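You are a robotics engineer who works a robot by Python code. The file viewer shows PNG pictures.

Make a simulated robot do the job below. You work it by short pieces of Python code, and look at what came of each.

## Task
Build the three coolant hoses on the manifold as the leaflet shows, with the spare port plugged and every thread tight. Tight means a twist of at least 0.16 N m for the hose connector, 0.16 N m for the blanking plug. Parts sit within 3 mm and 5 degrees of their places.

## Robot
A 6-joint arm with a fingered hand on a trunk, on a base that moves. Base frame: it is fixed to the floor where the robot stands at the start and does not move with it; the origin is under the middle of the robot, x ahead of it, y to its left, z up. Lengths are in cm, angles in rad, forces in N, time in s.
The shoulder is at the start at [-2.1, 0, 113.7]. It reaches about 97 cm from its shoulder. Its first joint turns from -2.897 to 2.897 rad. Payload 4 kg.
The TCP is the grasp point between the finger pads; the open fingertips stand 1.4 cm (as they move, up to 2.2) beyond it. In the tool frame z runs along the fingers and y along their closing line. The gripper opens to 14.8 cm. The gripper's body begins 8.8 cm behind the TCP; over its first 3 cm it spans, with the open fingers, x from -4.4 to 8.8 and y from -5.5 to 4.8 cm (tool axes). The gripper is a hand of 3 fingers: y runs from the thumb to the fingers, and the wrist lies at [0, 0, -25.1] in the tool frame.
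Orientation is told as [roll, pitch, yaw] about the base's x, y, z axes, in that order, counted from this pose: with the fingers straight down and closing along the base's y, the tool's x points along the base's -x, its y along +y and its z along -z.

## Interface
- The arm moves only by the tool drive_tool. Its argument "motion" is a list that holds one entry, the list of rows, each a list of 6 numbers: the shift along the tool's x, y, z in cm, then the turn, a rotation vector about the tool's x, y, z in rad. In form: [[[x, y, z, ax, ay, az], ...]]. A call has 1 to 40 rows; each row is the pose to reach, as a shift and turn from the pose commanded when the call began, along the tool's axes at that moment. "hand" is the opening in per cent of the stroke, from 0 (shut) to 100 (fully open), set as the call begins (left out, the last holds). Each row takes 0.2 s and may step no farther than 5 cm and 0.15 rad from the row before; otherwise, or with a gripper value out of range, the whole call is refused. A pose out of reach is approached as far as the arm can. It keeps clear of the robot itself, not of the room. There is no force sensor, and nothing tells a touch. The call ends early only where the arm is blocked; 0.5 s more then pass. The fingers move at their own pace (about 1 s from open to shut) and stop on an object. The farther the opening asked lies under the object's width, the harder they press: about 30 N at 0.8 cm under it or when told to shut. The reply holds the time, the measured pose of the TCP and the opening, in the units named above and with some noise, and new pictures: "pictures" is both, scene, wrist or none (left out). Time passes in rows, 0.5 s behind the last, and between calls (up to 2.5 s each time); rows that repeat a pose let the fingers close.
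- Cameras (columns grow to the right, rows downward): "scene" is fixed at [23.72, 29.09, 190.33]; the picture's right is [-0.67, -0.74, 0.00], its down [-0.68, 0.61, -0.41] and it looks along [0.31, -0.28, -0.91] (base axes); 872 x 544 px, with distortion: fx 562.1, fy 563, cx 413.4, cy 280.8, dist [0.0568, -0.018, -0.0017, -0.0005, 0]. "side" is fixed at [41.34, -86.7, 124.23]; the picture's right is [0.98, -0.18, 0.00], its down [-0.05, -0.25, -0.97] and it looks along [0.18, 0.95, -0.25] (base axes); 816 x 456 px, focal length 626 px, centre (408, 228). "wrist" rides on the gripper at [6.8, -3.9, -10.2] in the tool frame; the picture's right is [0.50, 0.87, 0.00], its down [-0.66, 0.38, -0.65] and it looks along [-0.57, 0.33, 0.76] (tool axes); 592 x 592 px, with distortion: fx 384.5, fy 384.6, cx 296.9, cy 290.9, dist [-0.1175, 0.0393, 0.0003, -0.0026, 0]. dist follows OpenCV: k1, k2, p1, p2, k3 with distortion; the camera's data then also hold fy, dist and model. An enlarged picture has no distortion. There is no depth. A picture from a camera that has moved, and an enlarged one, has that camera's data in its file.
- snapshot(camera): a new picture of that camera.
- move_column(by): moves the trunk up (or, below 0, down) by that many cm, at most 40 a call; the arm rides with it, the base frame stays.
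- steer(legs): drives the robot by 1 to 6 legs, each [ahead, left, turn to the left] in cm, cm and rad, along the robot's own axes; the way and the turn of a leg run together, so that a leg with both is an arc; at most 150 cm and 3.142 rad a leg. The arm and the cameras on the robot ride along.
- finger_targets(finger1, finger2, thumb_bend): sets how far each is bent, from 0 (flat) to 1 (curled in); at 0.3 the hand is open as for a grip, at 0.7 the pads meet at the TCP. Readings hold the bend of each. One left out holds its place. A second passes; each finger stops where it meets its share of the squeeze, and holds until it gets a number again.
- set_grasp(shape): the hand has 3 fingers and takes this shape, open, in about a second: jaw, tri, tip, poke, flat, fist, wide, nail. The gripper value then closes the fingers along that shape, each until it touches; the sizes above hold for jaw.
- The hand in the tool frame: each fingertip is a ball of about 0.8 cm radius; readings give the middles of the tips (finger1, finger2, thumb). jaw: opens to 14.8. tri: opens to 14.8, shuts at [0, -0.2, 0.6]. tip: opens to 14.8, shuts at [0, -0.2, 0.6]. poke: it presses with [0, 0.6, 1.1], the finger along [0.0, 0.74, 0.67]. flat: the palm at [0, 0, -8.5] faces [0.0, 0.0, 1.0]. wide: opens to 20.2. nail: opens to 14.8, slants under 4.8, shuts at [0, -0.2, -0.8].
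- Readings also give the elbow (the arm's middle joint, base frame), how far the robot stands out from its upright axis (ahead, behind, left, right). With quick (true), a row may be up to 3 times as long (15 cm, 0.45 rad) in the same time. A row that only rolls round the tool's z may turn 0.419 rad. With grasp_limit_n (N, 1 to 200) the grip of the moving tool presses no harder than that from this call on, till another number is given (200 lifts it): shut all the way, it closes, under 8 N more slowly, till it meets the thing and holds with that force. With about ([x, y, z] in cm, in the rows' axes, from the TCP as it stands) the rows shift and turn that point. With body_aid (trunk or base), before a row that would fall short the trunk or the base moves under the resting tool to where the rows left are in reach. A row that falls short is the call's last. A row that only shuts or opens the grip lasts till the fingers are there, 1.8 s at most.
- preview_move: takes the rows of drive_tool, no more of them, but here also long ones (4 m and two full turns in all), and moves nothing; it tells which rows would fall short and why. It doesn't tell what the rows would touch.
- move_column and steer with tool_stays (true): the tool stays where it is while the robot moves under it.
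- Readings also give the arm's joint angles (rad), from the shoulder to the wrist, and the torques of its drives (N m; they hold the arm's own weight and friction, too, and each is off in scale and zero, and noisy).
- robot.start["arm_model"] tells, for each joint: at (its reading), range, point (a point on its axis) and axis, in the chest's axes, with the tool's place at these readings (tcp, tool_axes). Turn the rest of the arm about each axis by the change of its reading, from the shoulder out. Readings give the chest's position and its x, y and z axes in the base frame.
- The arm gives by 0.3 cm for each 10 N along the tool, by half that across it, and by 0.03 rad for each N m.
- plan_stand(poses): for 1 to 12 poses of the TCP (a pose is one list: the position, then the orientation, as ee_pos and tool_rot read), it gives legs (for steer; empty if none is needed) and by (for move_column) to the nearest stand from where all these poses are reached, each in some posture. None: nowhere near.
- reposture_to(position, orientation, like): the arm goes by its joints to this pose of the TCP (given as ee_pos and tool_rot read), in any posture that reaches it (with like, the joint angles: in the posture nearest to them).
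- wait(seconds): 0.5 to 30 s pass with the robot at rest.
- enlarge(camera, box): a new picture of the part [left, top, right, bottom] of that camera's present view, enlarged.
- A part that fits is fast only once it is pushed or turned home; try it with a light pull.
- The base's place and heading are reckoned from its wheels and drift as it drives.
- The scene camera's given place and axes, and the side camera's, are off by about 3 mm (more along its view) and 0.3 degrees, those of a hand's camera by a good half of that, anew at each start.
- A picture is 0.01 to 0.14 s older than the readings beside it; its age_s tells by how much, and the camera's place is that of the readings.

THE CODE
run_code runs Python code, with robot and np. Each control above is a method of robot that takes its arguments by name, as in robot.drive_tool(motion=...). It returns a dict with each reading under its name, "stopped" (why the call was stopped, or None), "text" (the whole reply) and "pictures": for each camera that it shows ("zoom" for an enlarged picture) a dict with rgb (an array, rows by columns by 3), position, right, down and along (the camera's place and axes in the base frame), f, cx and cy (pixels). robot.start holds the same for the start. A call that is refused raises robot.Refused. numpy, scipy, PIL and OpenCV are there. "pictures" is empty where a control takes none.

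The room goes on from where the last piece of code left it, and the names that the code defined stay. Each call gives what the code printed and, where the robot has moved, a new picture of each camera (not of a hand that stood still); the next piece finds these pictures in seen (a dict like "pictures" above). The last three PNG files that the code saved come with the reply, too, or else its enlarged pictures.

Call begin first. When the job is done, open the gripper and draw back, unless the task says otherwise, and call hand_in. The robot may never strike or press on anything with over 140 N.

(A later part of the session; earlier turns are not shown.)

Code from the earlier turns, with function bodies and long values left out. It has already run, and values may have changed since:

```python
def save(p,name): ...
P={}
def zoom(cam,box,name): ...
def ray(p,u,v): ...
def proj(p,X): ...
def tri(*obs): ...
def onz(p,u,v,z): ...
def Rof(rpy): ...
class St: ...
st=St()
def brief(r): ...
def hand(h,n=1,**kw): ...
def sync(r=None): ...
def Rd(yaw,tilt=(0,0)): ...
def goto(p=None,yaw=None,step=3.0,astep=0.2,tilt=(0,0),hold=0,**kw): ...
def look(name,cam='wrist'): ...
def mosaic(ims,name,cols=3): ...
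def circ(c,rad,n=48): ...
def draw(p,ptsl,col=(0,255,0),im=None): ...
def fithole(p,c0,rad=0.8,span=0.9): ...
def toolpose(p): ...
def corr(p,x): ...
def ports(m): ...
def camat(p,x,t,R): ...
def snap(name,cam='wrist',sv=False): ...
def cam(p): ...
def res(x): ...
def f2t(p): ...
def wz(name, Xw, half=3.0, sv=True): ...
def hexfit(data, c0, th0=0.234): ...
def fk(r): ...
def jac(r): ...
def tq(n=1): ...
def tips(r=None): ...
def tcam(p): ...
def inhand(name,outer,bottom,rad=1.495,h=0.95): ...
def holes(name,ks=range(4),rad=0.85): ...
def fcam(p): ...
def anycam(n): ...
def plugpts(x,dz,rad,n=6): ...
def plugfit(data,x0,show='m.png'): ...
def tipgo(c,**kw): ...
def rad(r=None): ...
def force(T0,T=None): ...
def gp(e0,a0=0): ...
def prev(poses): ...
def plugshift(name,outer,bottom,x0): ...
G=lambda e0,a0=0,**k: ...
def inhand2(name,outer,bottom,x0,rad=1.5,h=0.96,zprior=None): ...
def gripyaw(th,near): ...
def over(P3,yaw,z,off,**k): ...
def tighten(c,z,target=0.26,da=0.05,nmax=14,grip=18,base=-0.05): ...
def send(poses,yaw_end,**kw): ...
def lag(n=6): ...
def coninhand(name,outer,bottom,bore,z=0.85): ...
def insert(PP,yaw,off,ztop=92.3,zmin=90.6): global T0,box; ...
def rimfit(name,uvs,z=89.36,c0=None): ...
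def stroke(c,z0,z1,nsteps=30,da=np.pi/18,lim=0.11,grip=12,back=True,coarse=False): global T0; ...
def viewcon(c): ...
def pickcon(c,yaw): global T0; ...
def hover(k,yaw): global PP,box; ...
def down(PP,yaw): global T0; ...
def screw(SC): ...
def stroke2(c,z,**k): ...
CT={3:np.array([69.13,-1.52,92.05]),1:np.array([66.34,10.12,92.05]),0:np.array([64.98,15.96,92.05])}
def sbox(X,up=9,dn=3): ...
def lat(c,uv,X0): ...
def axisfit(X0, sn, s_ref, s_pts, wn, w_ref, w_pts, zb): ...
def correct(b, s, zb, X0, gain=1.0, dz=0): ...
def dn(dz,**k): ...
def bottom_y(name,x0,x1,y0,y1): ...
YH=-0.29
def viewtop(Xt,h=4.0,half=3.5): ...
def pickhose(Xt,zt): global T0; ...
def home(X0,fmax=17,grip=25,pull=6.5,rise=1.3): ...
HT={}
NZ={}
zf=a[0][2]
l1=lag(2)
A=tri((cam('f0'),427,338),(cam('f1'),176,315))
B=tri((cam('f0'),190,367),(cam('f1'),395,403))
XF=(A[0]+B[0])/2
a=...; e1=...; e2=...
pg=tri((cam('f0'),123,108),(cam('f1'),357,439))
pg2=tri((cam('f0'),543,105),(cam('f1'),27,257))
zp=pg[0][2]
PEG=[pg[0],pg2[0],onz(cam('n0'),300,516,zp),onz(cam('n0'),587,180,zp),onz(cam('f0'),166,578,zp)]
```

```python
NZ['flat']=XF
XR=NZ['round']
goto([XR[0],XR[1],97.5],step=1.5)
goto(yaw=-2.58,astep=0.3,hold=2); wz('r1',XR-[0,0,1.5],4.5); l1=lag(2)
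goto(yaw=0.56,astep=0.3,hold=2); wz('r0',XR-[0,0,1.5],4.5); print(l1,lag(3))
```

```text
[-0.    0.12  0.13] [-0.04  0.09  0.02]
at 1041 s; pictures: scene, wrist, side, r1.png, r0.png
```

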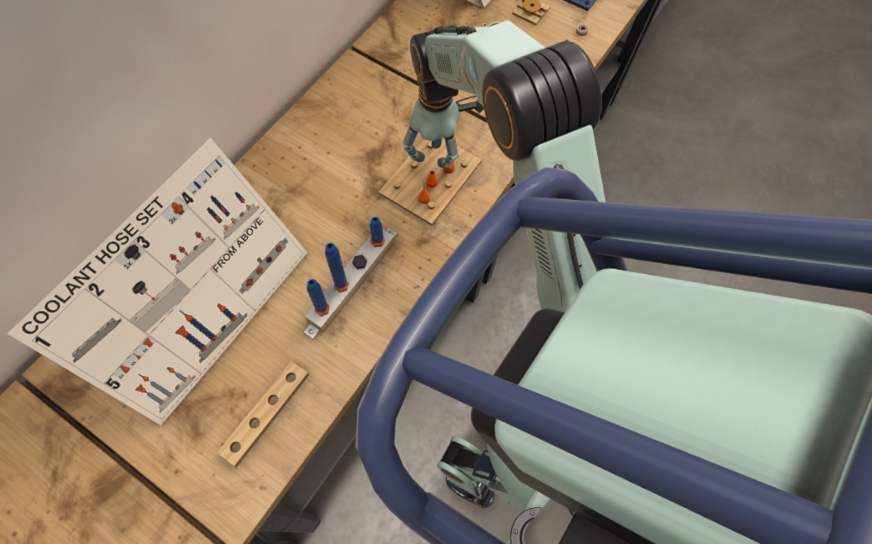

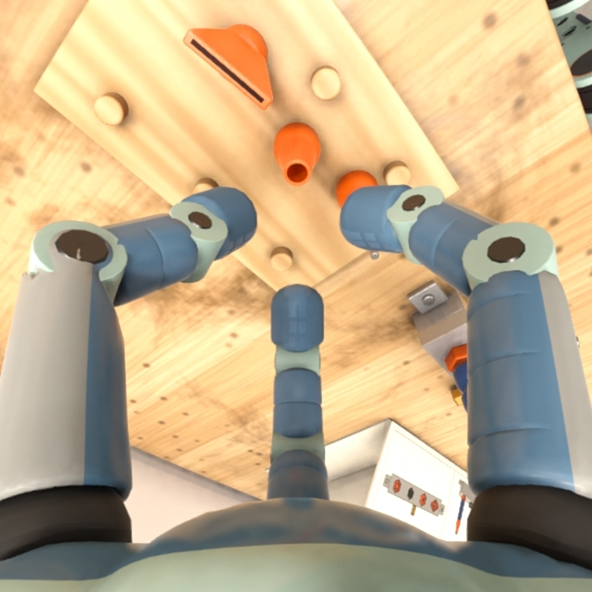

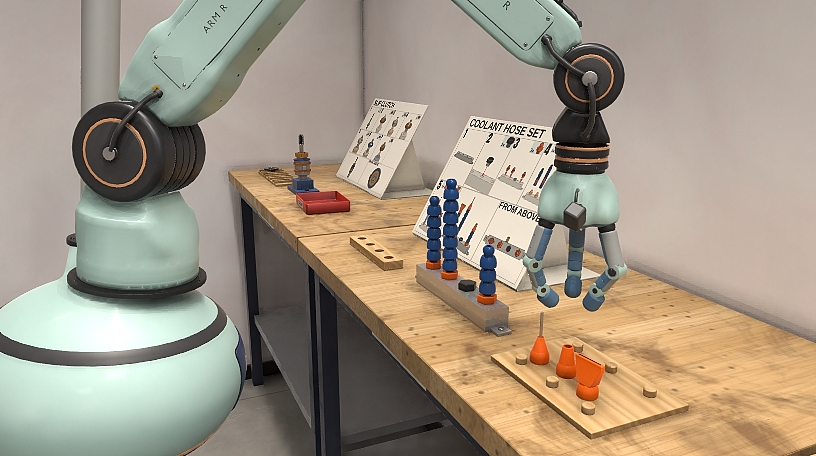

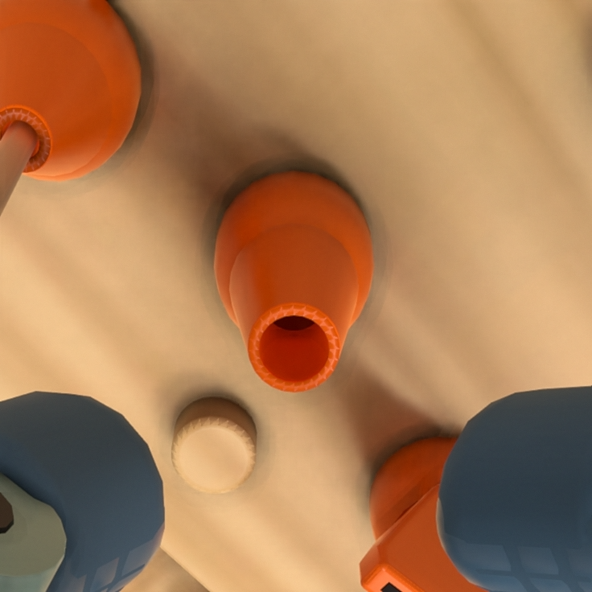

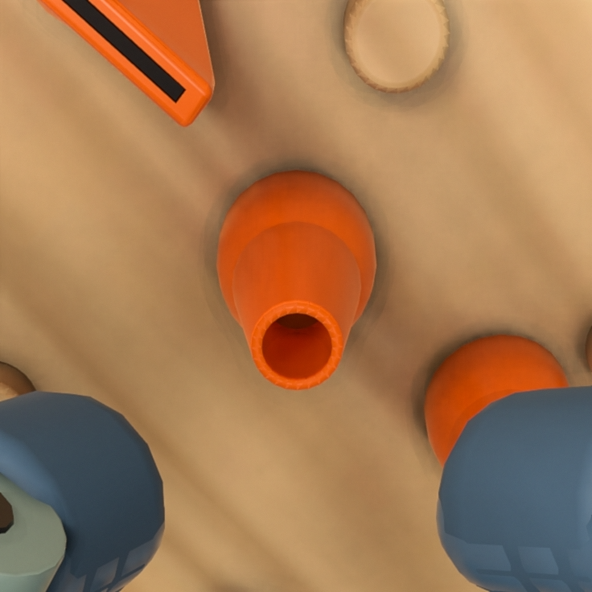

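```python
a=tri((cam('r0'),297.5,345),(cam('r1'),294,348)); print(a); XR=a[0]
goto([XR[0],XR[1],92.5],step=1.2); T0=tq(2)
goto([XR[0],XR[1],90.3],step=0.6); print(force(T0).round(1))
P['s1']=zoom('side',[500,290,680,400],'s1')
goto([XR[0],XR[1],88.6],step=0.5,hold=1); print(force(T0).round(1),rad()); T0=tq(2)
for i in range(9):
    dn(0.1); F=force(T0); print(round(st.p[2],2),F.round(1),lag(1))
    if F[2]>2.0 or np.hypot(F[0],F[1])>3: break
P['s2']=zoom('side',[520,320,620,390],'s2'); wz('b',st.p,5);
```

```text
(array([ 73.52, -20.72,  90.37]), [0.01, 0.01])
[0.3 0.3 0.8]
[ 0.2 -0.2  0.4] (array([2.39, 2.38, 2.42]), np.float64(2.397), array([0.47, 0.54, 0.57]))
88.5 [-0.2  0.2 -0.2] [-0.14  0.22 -0.12]
88.4 [-0.   0.2 -0.5] [0.05 0.13 0.07]
88.3 [-0.2  0.  -0.5] [0.04 0.13 0.18]
88.2 [-0.2  0.6  3. ] [0.01 0.2  0.11]
at 1048 s; pictures: scene, wrist, side, s1.png, s2.png, b.png
```

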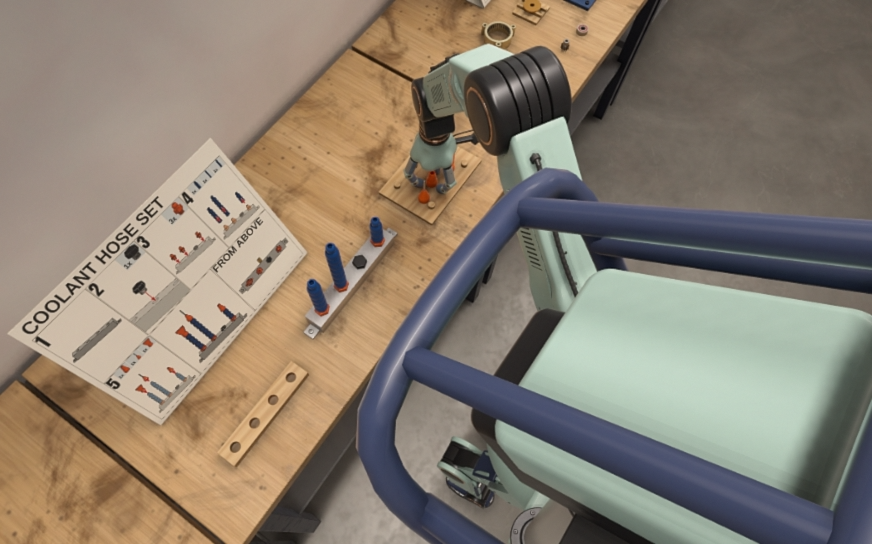

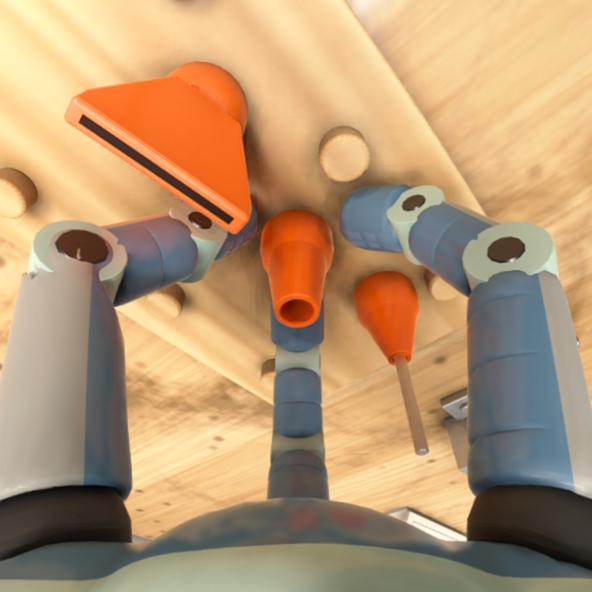

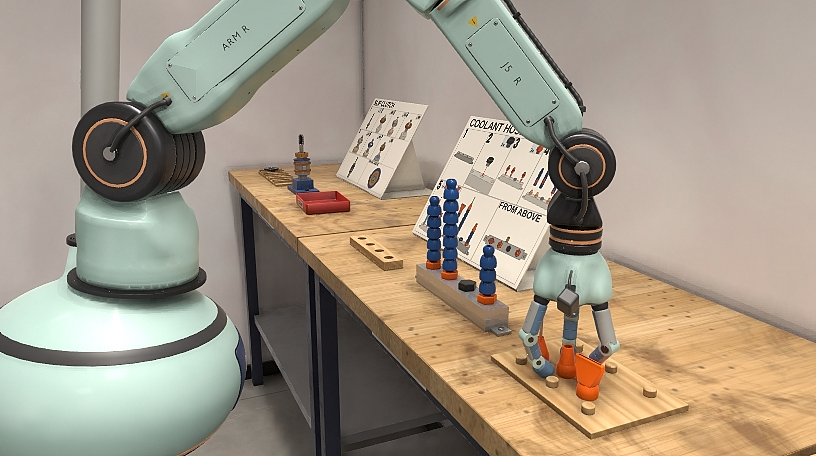

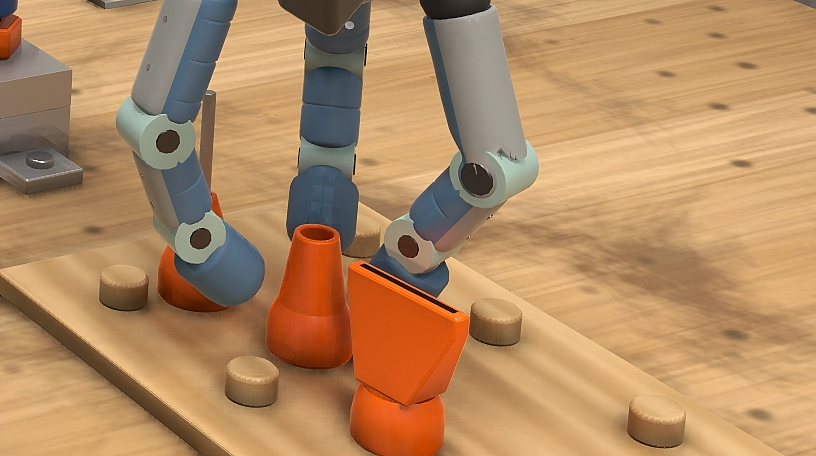

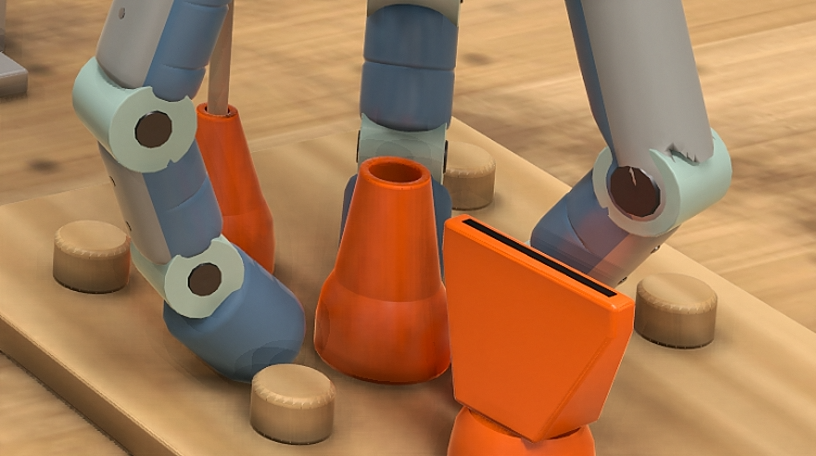

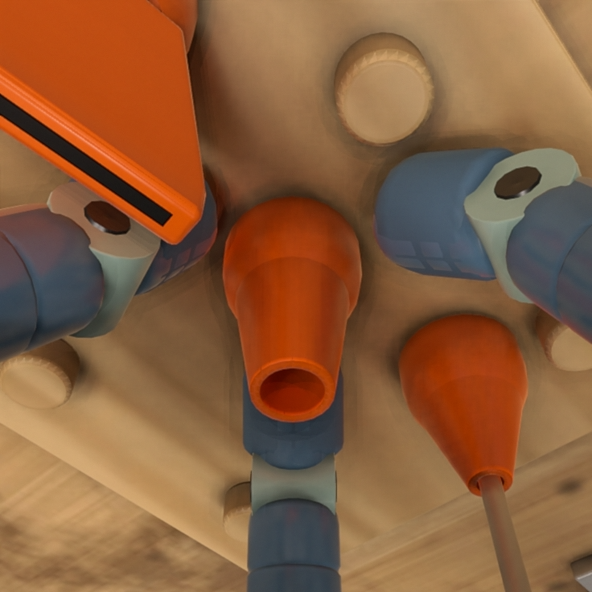

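```python
def grabnoz(g=10,box=[520,320,620,390]):
    dn(-0.12,hold=1); print(force(T0).round(1))
    hand(0,grasp_limit_n=3); hand(0,n=4); print(st.r['opening'],rad(),force(T0).round(1))
    hand(0,grasp_limit_n=g,n=3); print(st.r['opening'],rad(),force(T0).round(1))
    dn(-0.5,step=0.15); wz('a',st.p,4); print(st.r['opening'],rad(),force(T0).round(1))
    st.r=robot.wait(seconds=6); wz('b',st.p,4); print(st.r['opening'],rad(),force(T0).round(1))
    P['s2']=zoom('side',box,'s2')
grabnoz()
```

```text
[ 0.2  0.1 -0.2]
2.24 (array([1.96, 1.89, 1.92]), np.float64(1.923), array([0.55, 0.63, 0.56])) [-0.1  0.3  0.3]
2.2 (array([1.9 , 1.79, 1.86]), np.float64(1.85), array([0.52, 0.62, 0.57])) [-0.1 -0.  -0.8]
2.21 (array([1.91, 1.78, 1.86]), np.float64(1.847), array([0.49, 0.61, 0.57])) [ 0.   0.1 -0.8]
2.28 (array([1.91, 1.77, 1.86]), np.float64(1.844), array([0.49, 0.53, 0.57])) [-0.1  0.2 -0.2]
at 1058 s; pictures: scene, wrist, side, a.png, b.png, s2.png
```

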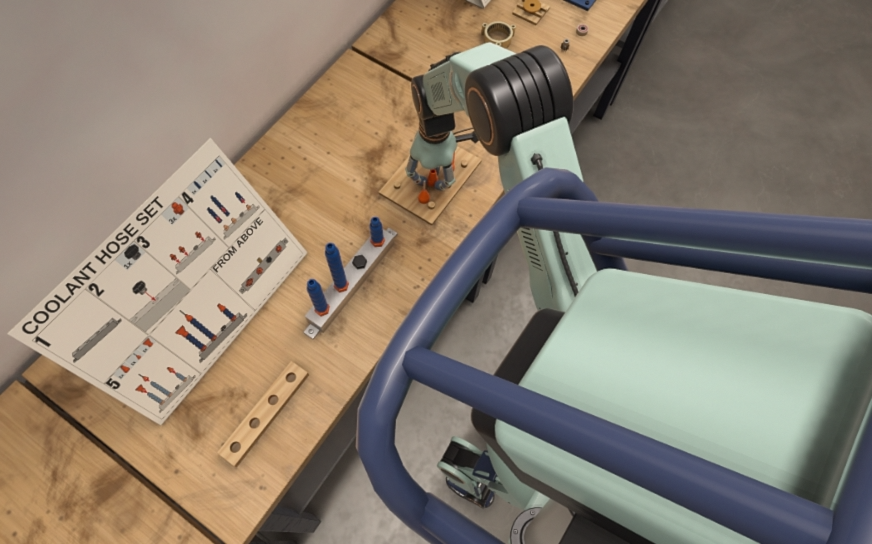

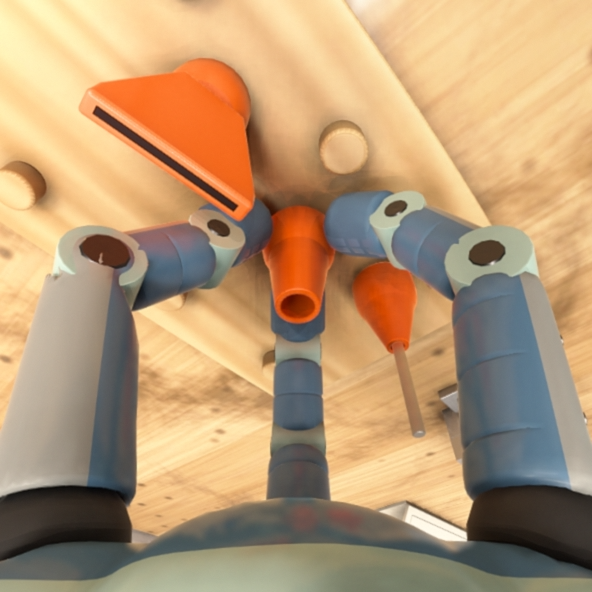

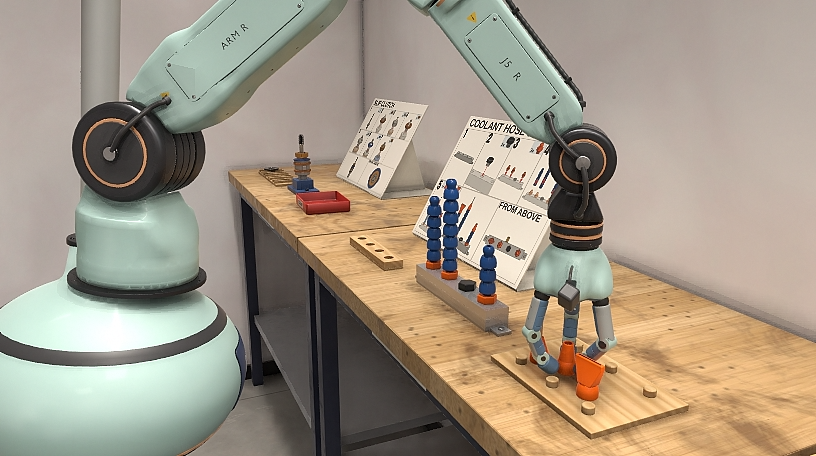

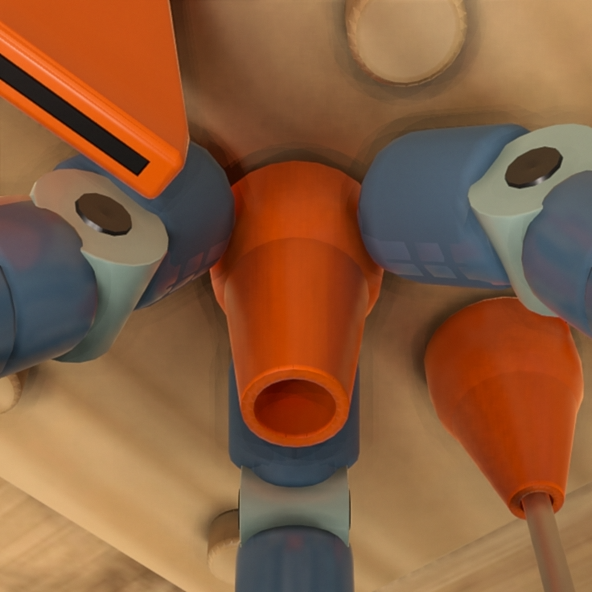

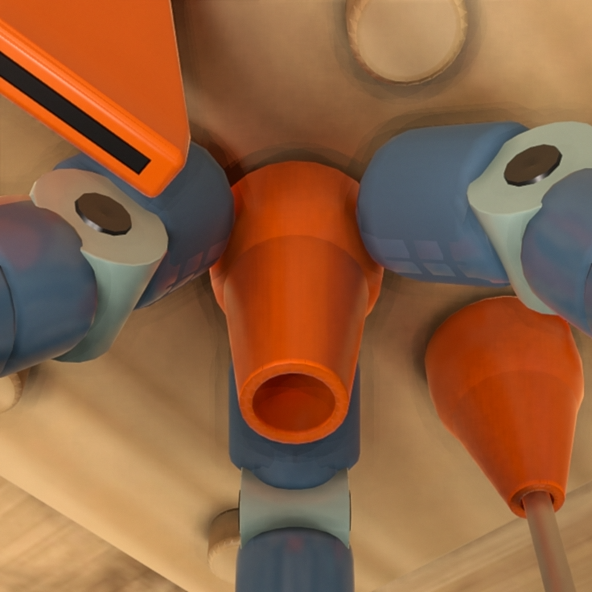

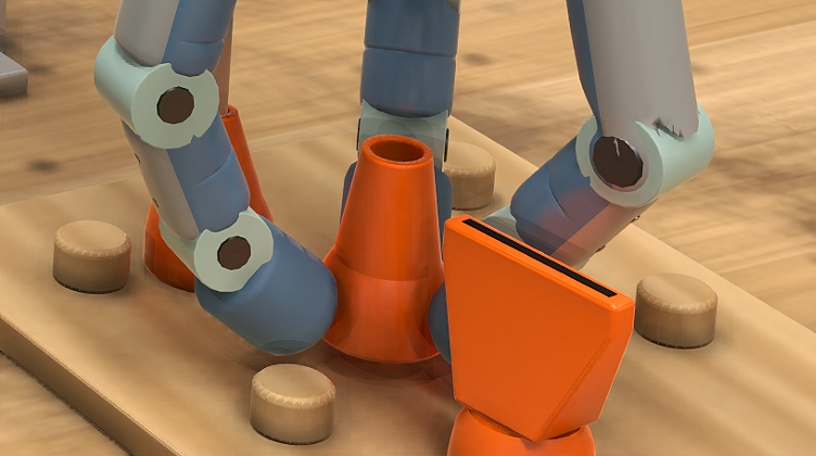

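```python
import cv2
def shift(n1,n2,box):
    a=cv2.cvtColor(P[n1]['rgb'],cv2.COLOR_RGB2GRAY).astype(np.float32); b=cv2.cvtColor(P[n2]['rgb'],cv2.COLOR_RGB2GRAY).astype(np.float32)
    x0,y0,x1,y1=box; t=a[y0:y1,x0:x1]; m=25; res=cv2.matchTemplate(b[y0-m:y1+m,x0-m:x1+m],t,cv2.TM_CCOEFF_NORMED)
    _,v,_,l=cv2.minMaxLoc(res); return l[0]-m,l[1]-m,round(v,2)
print(shift('a','b',(240,360,350,445)))
for k in range(3):
    st.r=robot.wait(seconds=8); wz('c',st.p,4); print(shift('b','c',(240,355,350,440)),rad())
```

```text
(-1, -5, 0.96)
(5, 6, 0.95) (array([1.92, 1.82, 1.86]), np.float64(1.867), array([0.52, 0.63, 0.57]))
(3, 7, 0.94) (array([1.84, 1.82, 1.86]), np.float64(1.84), array([0.46, 0.63, 0.57]))
(-1, 4, 0.97) (array([1.84, 1.8 , 1.86]), np.float64(1.835), array([0.46, 0.61, 0.57]))
at 1082 s; pictures: scene, wrist, side, c.png
```

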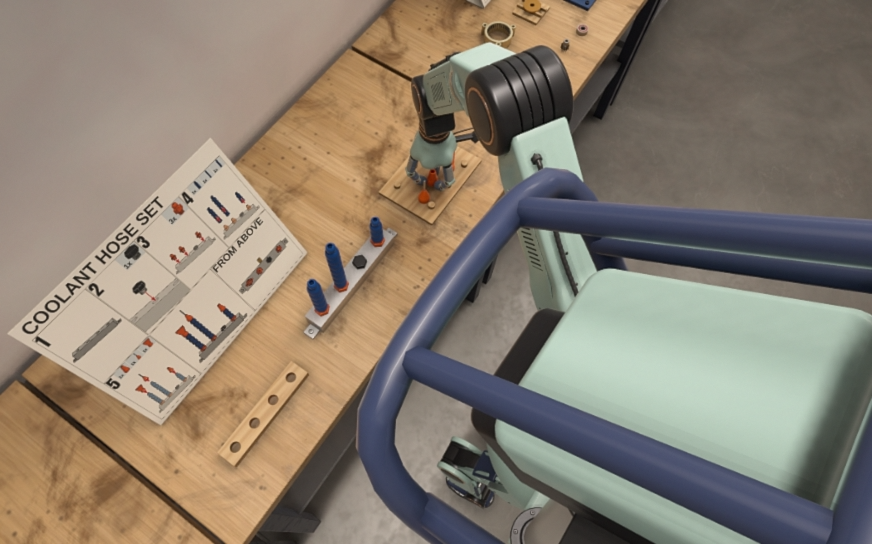

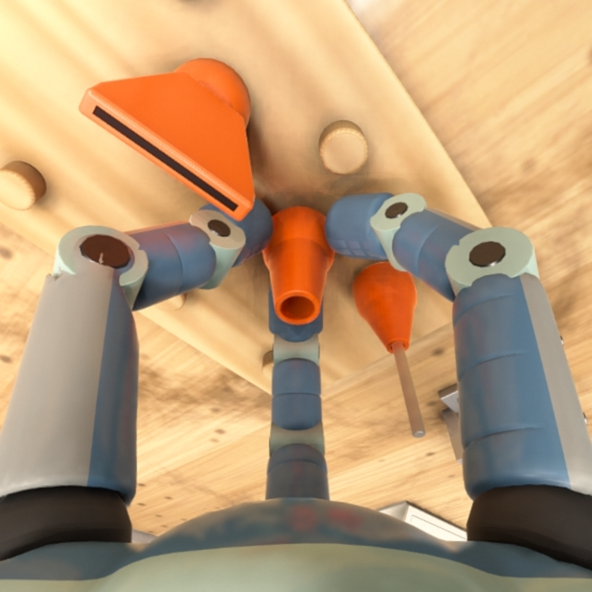

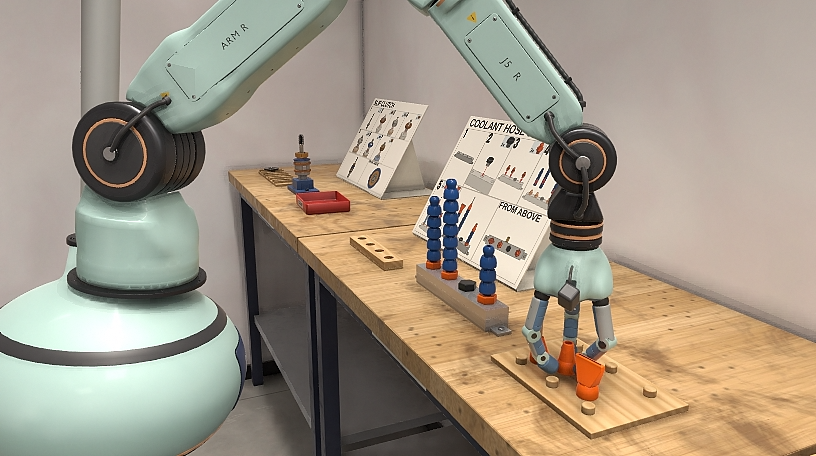

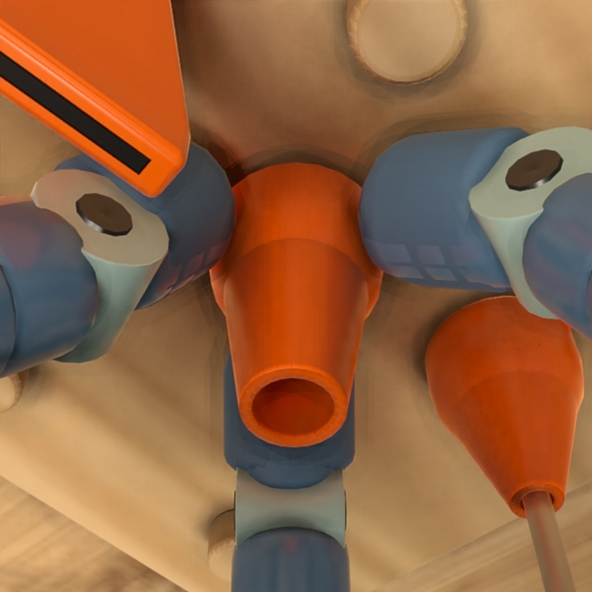

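```python
dn(-7,step=0.8); goto([st.p[0],st.p[1],102.5],yaw=YH,step=1.2,astep=0.12); print(rad())
goto([HT[3][0],HT[3][1],102.5],step=1.2); goto([HT[3][0],HT[3][1],100.4],step=0.6,hold=3); print(rad(),lag(2))
P['s1']=zoom('side',sbox(HT[3],up=6,dn=3.5),'s1'); wz('b',st.p-[0,0,2],5);
```

```text
(array([1.87, 1.76, 1.86]), np.float64(1.829), array([0.5 , 0.58, 0.57]))
(array([1.87, 1.76, 1.84]), np.float64(1.822), array([0.5 , 0.58, 0.46])) [0.13 0.12 0.17]
at 1092 s; pictures: scene, wrist, side, s1.png, b.png
```

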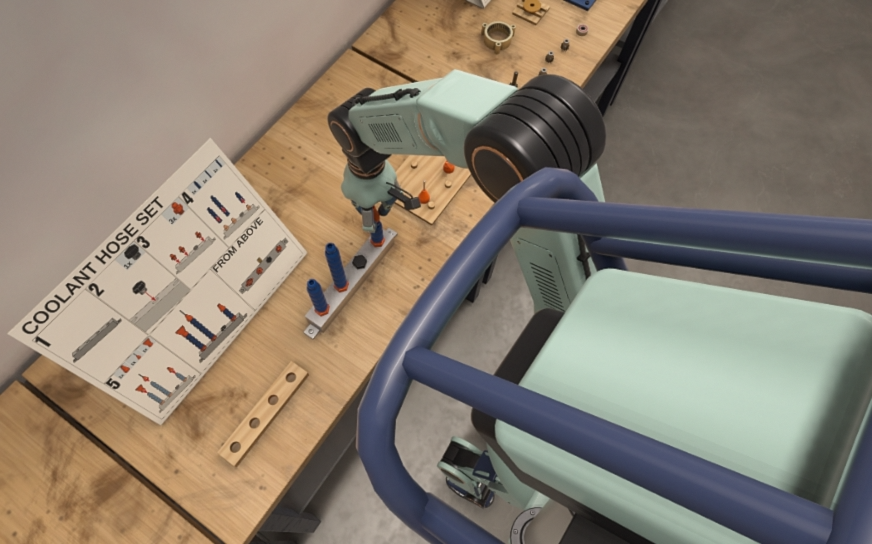

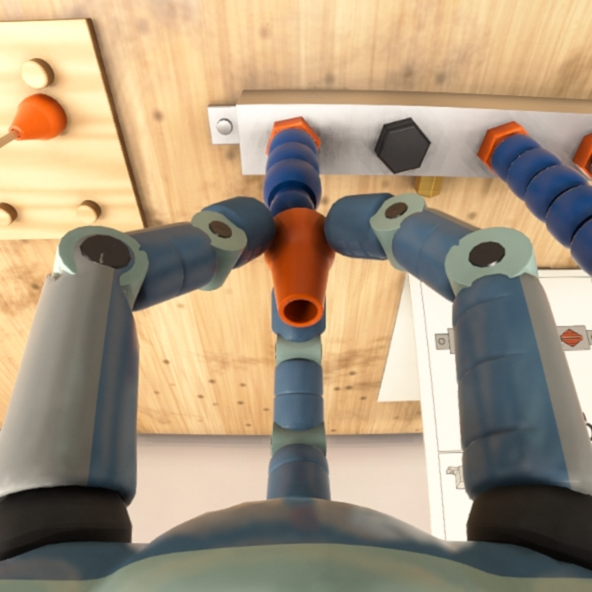

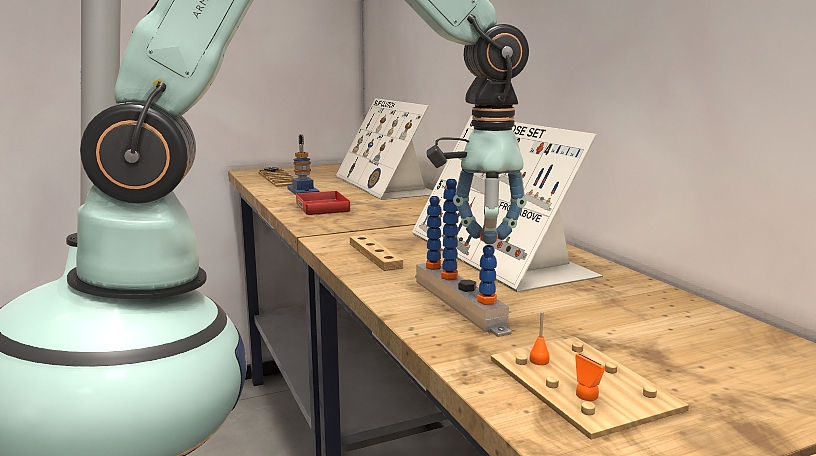

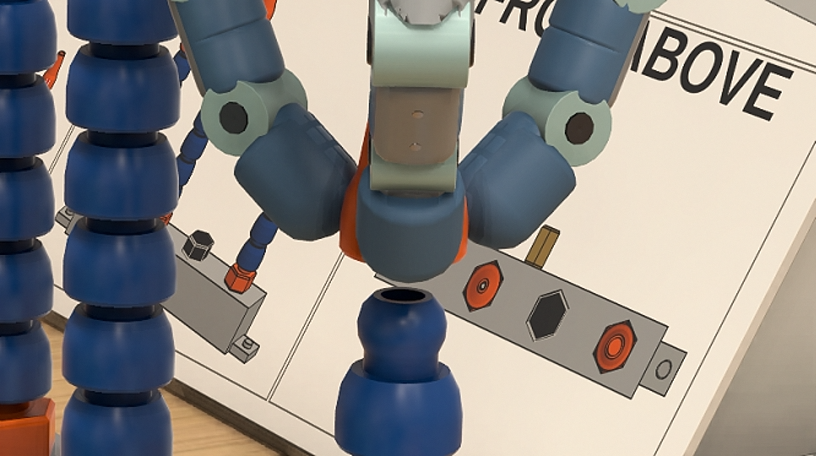

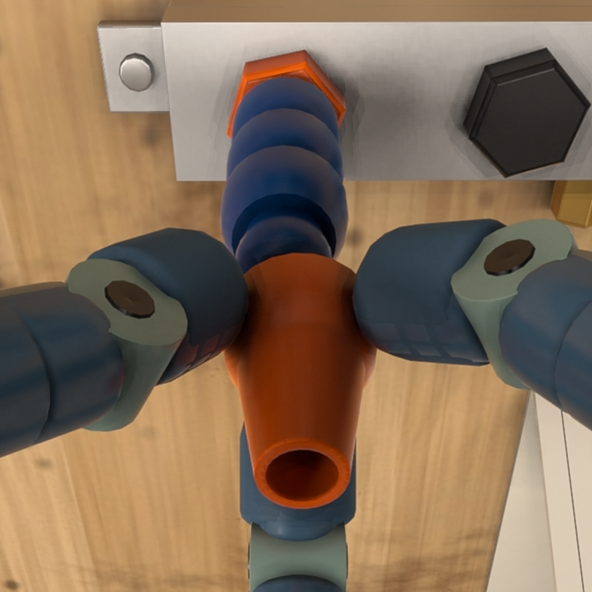

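```python
b,s=axisfit(HT[3],'s1',(402,325),[(403.5,245)],'b',(284,262),[(301,345)],99.0)
print(lat(cam('b'),(302.5,473),HT[3]))
r=correct(b,s*0,99.0,HT[3],dz=-0.3); print(st.p,st.tilt,lag(2))
P['s1']=zoom('side',sbox(HT[3],up=6,dn=3.5),'s1'); wz('b',st.p-[0,0,2],5);
```

```text
ref 0.14 97.4 pts [[0.16, 99.06]]
 ref -0.2 96.98 pts [[0.08, 99.66]]
offset [0.079 0.315] slope [-0.  0.]
(array([-0.24063787,  0.97061497]), np.float64(0.06953803245125546), np.float64(102.64363420466691))
[ 69.12108763  -1.86478629 100.1       ] [0. 0.] [0.13 0.1  0.04]
at 1093 s; pictures: scene, wrist, side, s1.png, b.png
```

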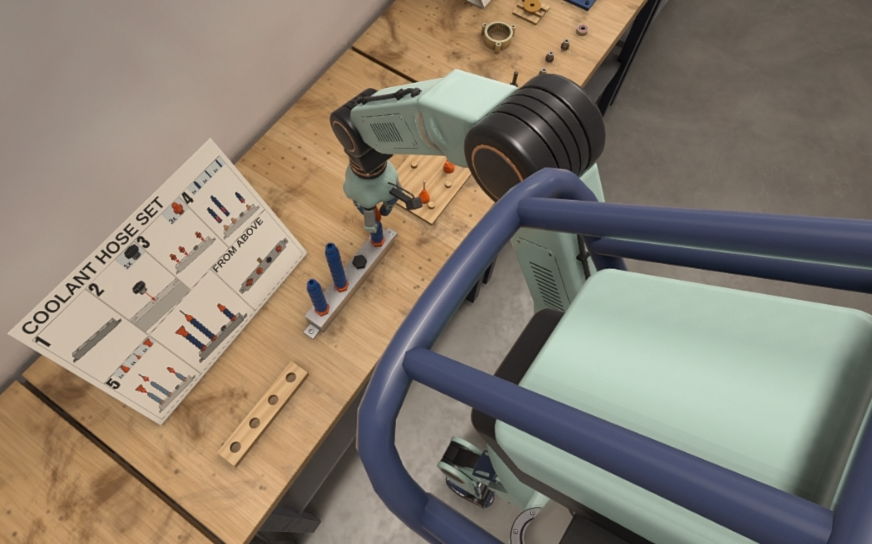

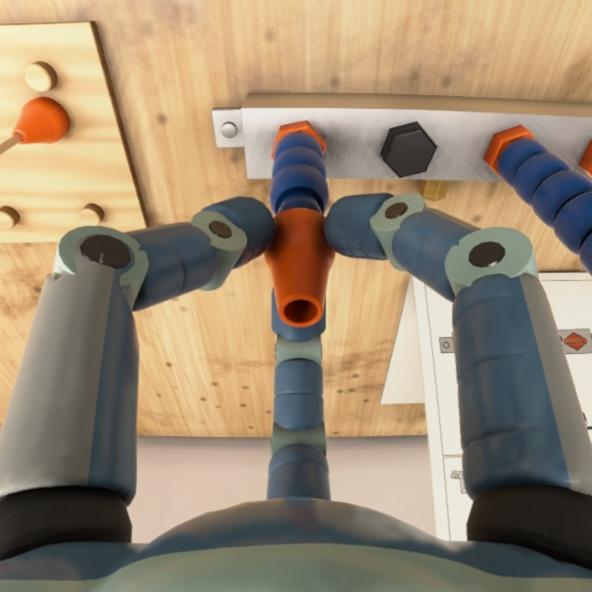

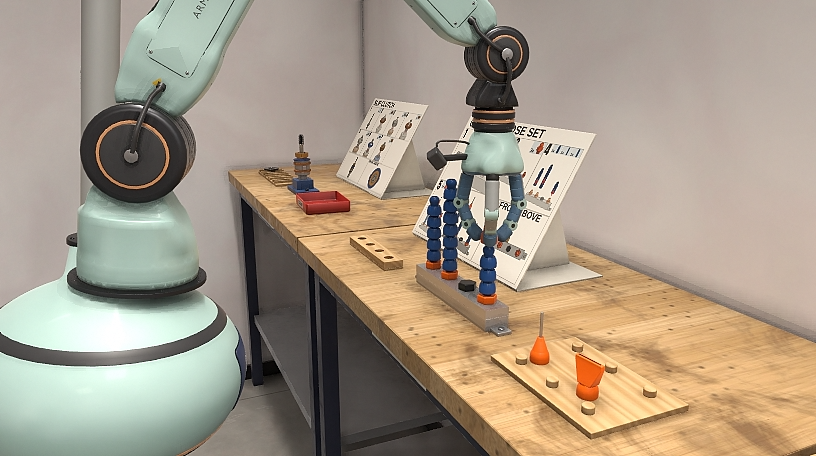

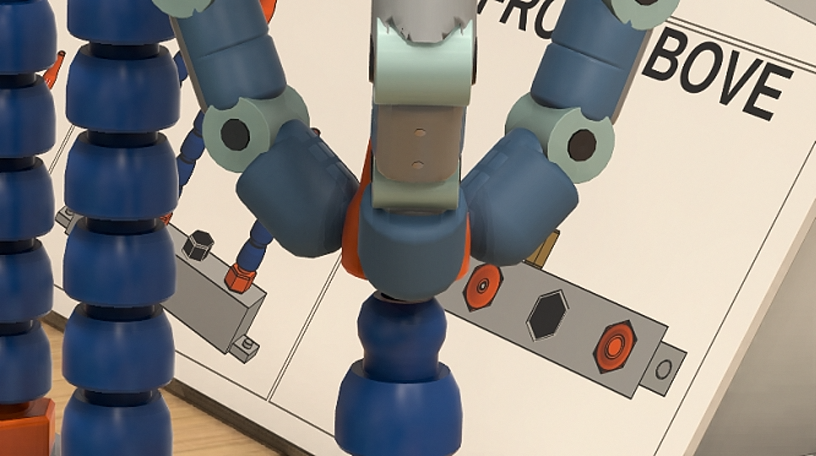

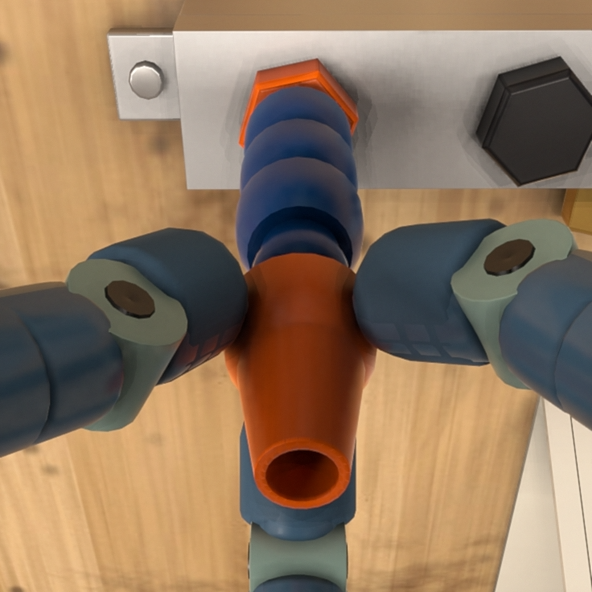

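```python
def seat(n=18,d=0.12,fz=4.5):
    for i in range(n):
        dn(d); F=force(T0); print(round(st.p[2],2),F.round(1),st.r['opening'])
        if F[2]>fz or np.hypot(F[0],F[1])>4: break
goto(st.p+[-0.04,0,-0.3],tilt=st.tilt,hold=1); T0=tq(2); seat(16)
P['s1']=zoom('side',sbox(HT[3],up=6,dn=3.5),'s1'); wz('b',st.p-[0,0,2],5); print(lag(2),rad())
```

```text
99.68 [-0.  -0.   0.2] 2.25
99.56 [ 0.1 -0.2  0.1] 2.25
99.44 [ 0.5 -0.  -0.8] 2.24
99.32 [ 0.1 -0.1  0.3] 2.28
99.2 [0.6 0.  2.1] 2.29
99.08 [0.6 0.2 2.5] 2.28
98.96 [0.9 0.  3.7] 2.34
98.84 [3.2 0.2 4.8] 2.35
[0.06 0.15 0.13] (array([1.79, 1.73, 1.7 ]), np.float64(1.741), array([0.45, 0.59, 0.48]))
at 1098 s; pictures: scene, wrist, side, s1.png, b.png
```

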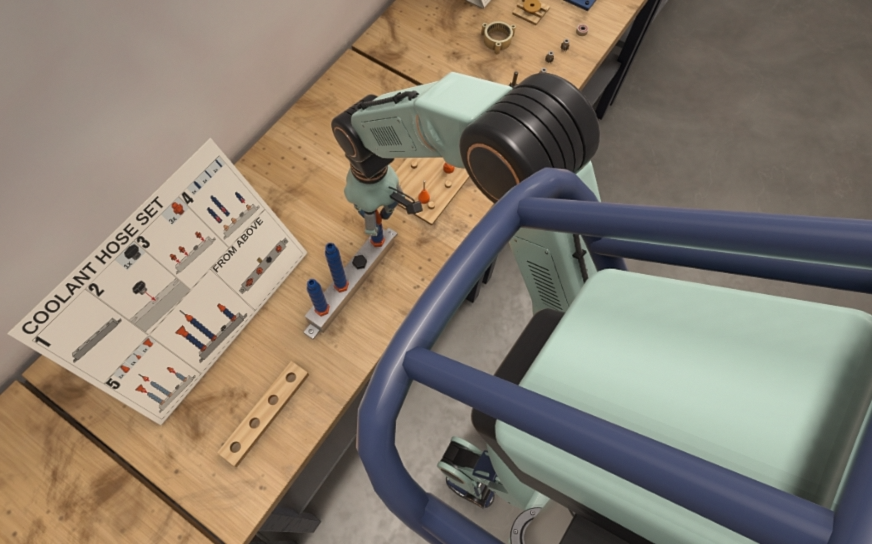

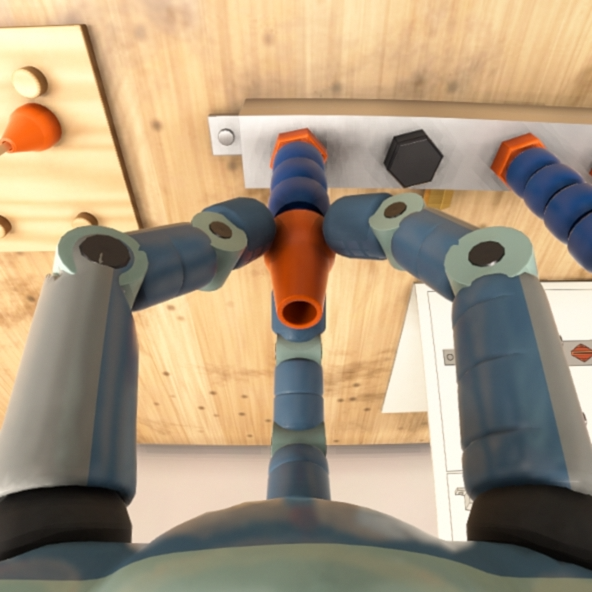

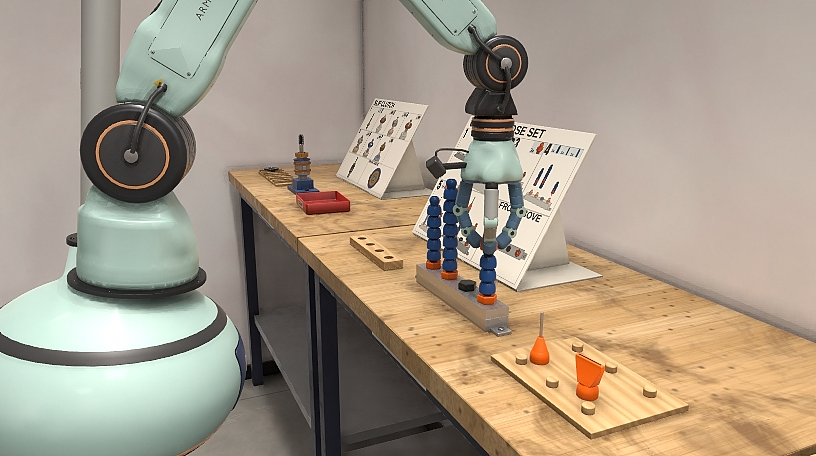

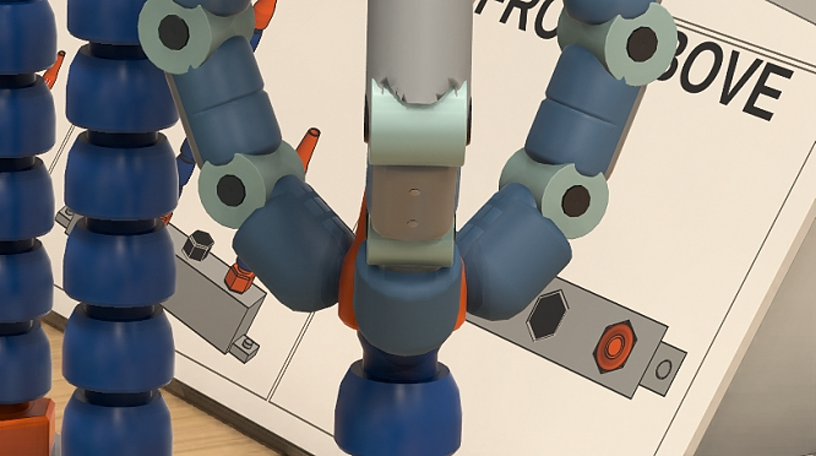

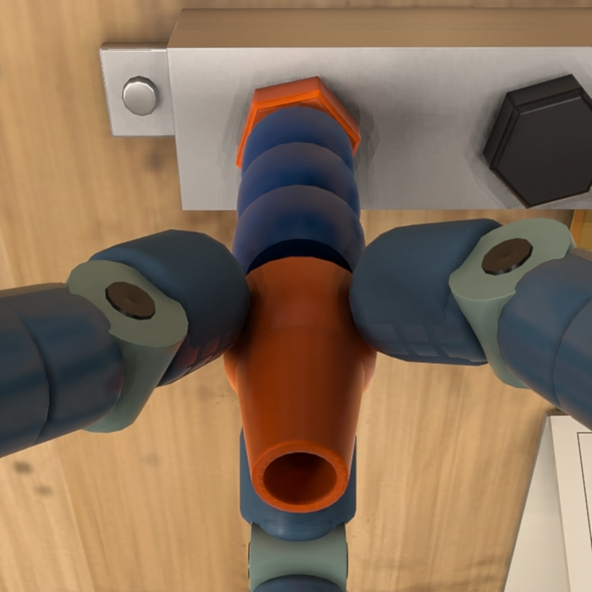

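```python
hand(0,grasp_limit_n=16,n=3); goto(st.p+[0.04,0,0],tilt=st.tilt); print(force(T0).round(1))
for i in range(10):
    dn(0.1); F=force(T0); print(round(st.p[2],2),F.round(1),st.r['opening'],lag(1))
    if F[2]>13 or np.hypot(F[0],F[1])>6: break
P['s1']=zoom('side',sbox(HT[3],up=6,dn=3.5),'s1'); wz('b',st.p-[0,0,2],5); print(lag(2),rad())
```

```text
[1.7 0.1 5.2]
98.74 [2.3 1.2 5. ] 2.29 [-0.03  0.11  0.22]
98.64 [2.4 1.6 7. ] 2.29 [-0.02  0.09  0.38]
98.54 [1.3 0.9 9. ] 2.31 [-0.05  0.06  0.3 ]
98.44 [2.1 1.5 9.2] 2.31 [-0.06  0.05  0.38]
98.34 [1.5 0.9 9.8] 2.32 [0.03 0.14 0.51]
98.24 [ 2.   1.5 11.5] 2.32 [0.02 0.12 0.57]
98.14 [ 1.3  3.  11.8] 2.31 [ 0.01 -0.1   0.51]
98.04 [ 0.9  1.  13.4] 2.31 [-0.01  0.15  0.58]
[-0.    0.03  0.54] (array([1.74, 1.75, 1.7 ]), np.float64(1.731), array([0.34, 0.51, 0.48]))
at 1102 s; pictures: scene, wrist, side, s1.png, b.png
```

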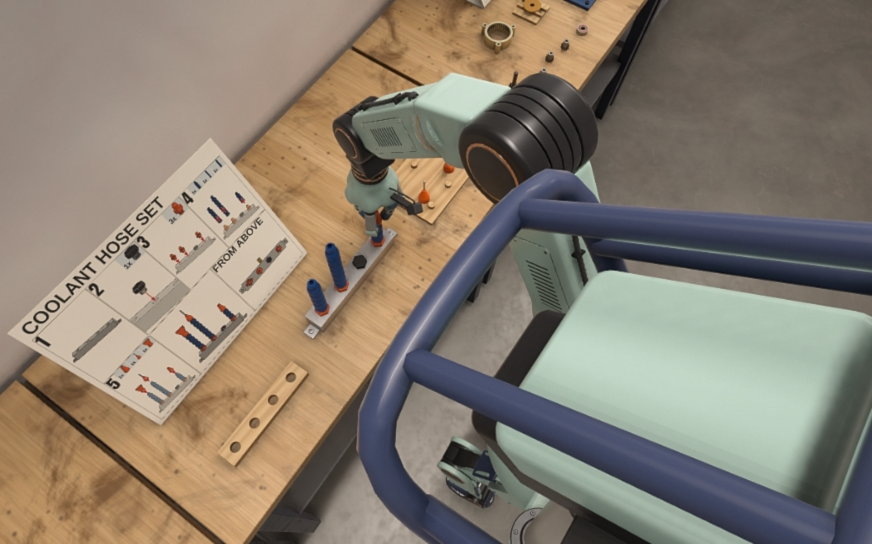

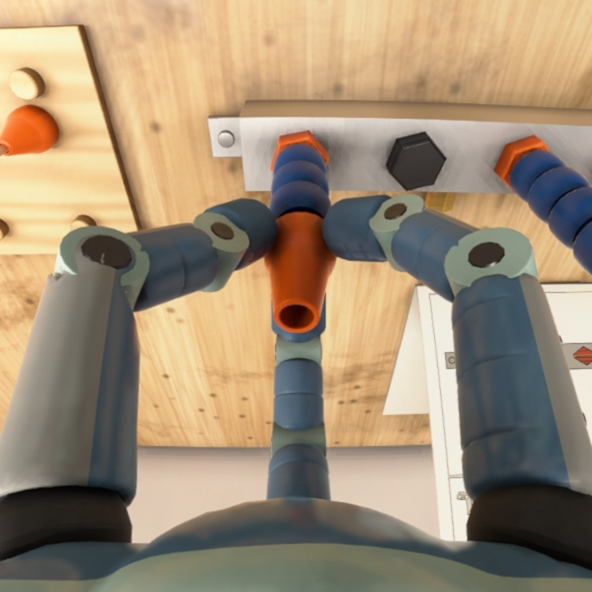

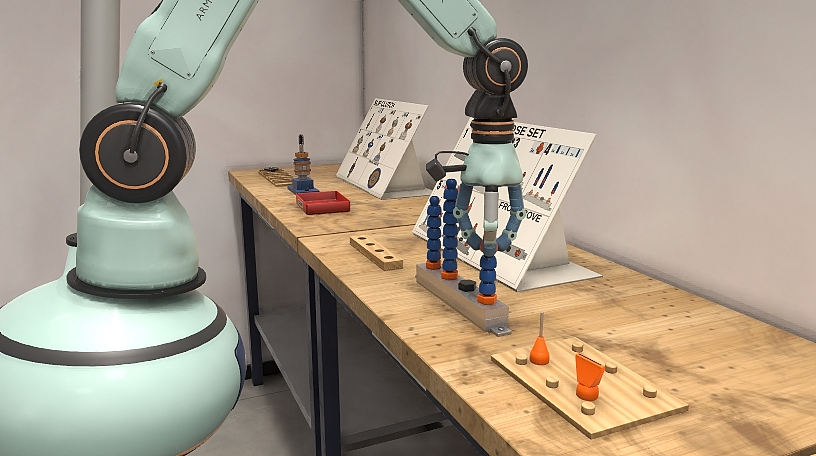

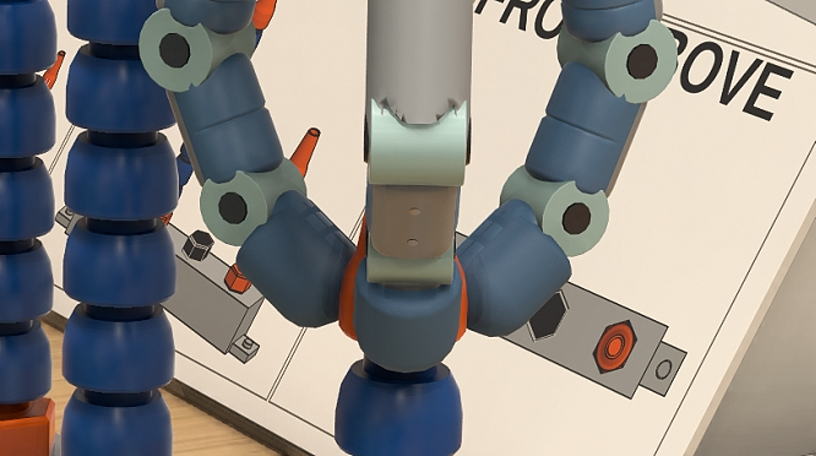

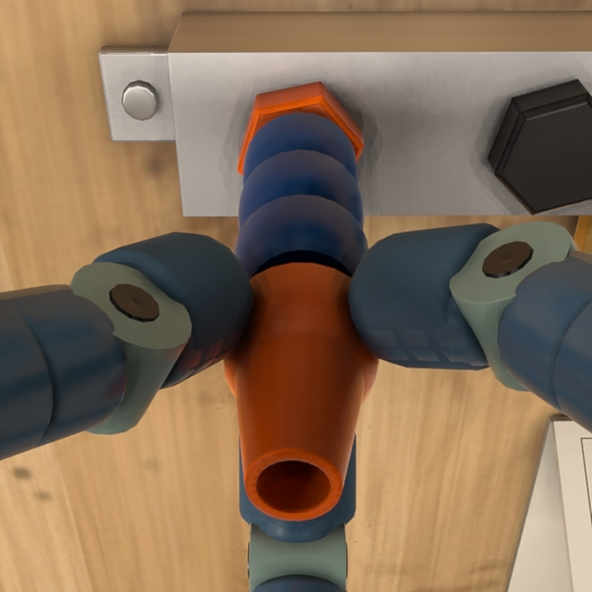

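```python
ims=[]
def crop(): 
    p=zoom('side',sbox(HT[3],up=2.5,dn=2.5),'tmp'); return p['rgb'][:,250:570]
ims.append(crop())
for i in range(8):
    dn(-0.12); F=force(T0); print(round(st.p[2],2),F.round(1),st.r['opening'],lag(1),rad()[2])
    if i in(3,): ims.append(crop())
    if F[2]<-2: break
ims.append(crop())
from PIL import Image
Image.fromarray(np.hstack(ims)).save('cmp.png'); wz('b',st.p-[0,0,2],5);
```

```text
98.16 [ 1.8  1.9 11.7] 2.31 [-0.02  0.15  0.51] [0.34 0.51 0.48]
98.28 [ 1.1  0.7 10.3] 2.29 [-0.01  0.17  0.39] [0.39 0.51 0.48]
98.4 [2.  1.5 8.1] 2.29 [0.05 0.14 0.32] [0.39 0.51 0.48]
98.52 [0.6 0.5 6. ] 2.29 [0.06 0.15 0.23] [0.48 0.51 0.48]
98.64 [1.2 0.5 2.5] 2.29 [0.04 0.17 0.12] [0.5  0.51 0.48]
98.76 [ 1.2  0.5 -0. ] 2.28 [0.05 0.18 0.03] [0.56 0.51 0.48]
98.88 [ 1.7  1.3 -1.7] 2.2 [-0.08  0.13  0.18] [0.5  0.54 0.48]
99.0 [ 0.5  0.6 -2.5] 2.21 [-0.07  0.13  0.07] [0.53 0.54 0.48]
at 1106 s; pictures: scene, wrist, side, tmp.png, cmp.png, b.png
```

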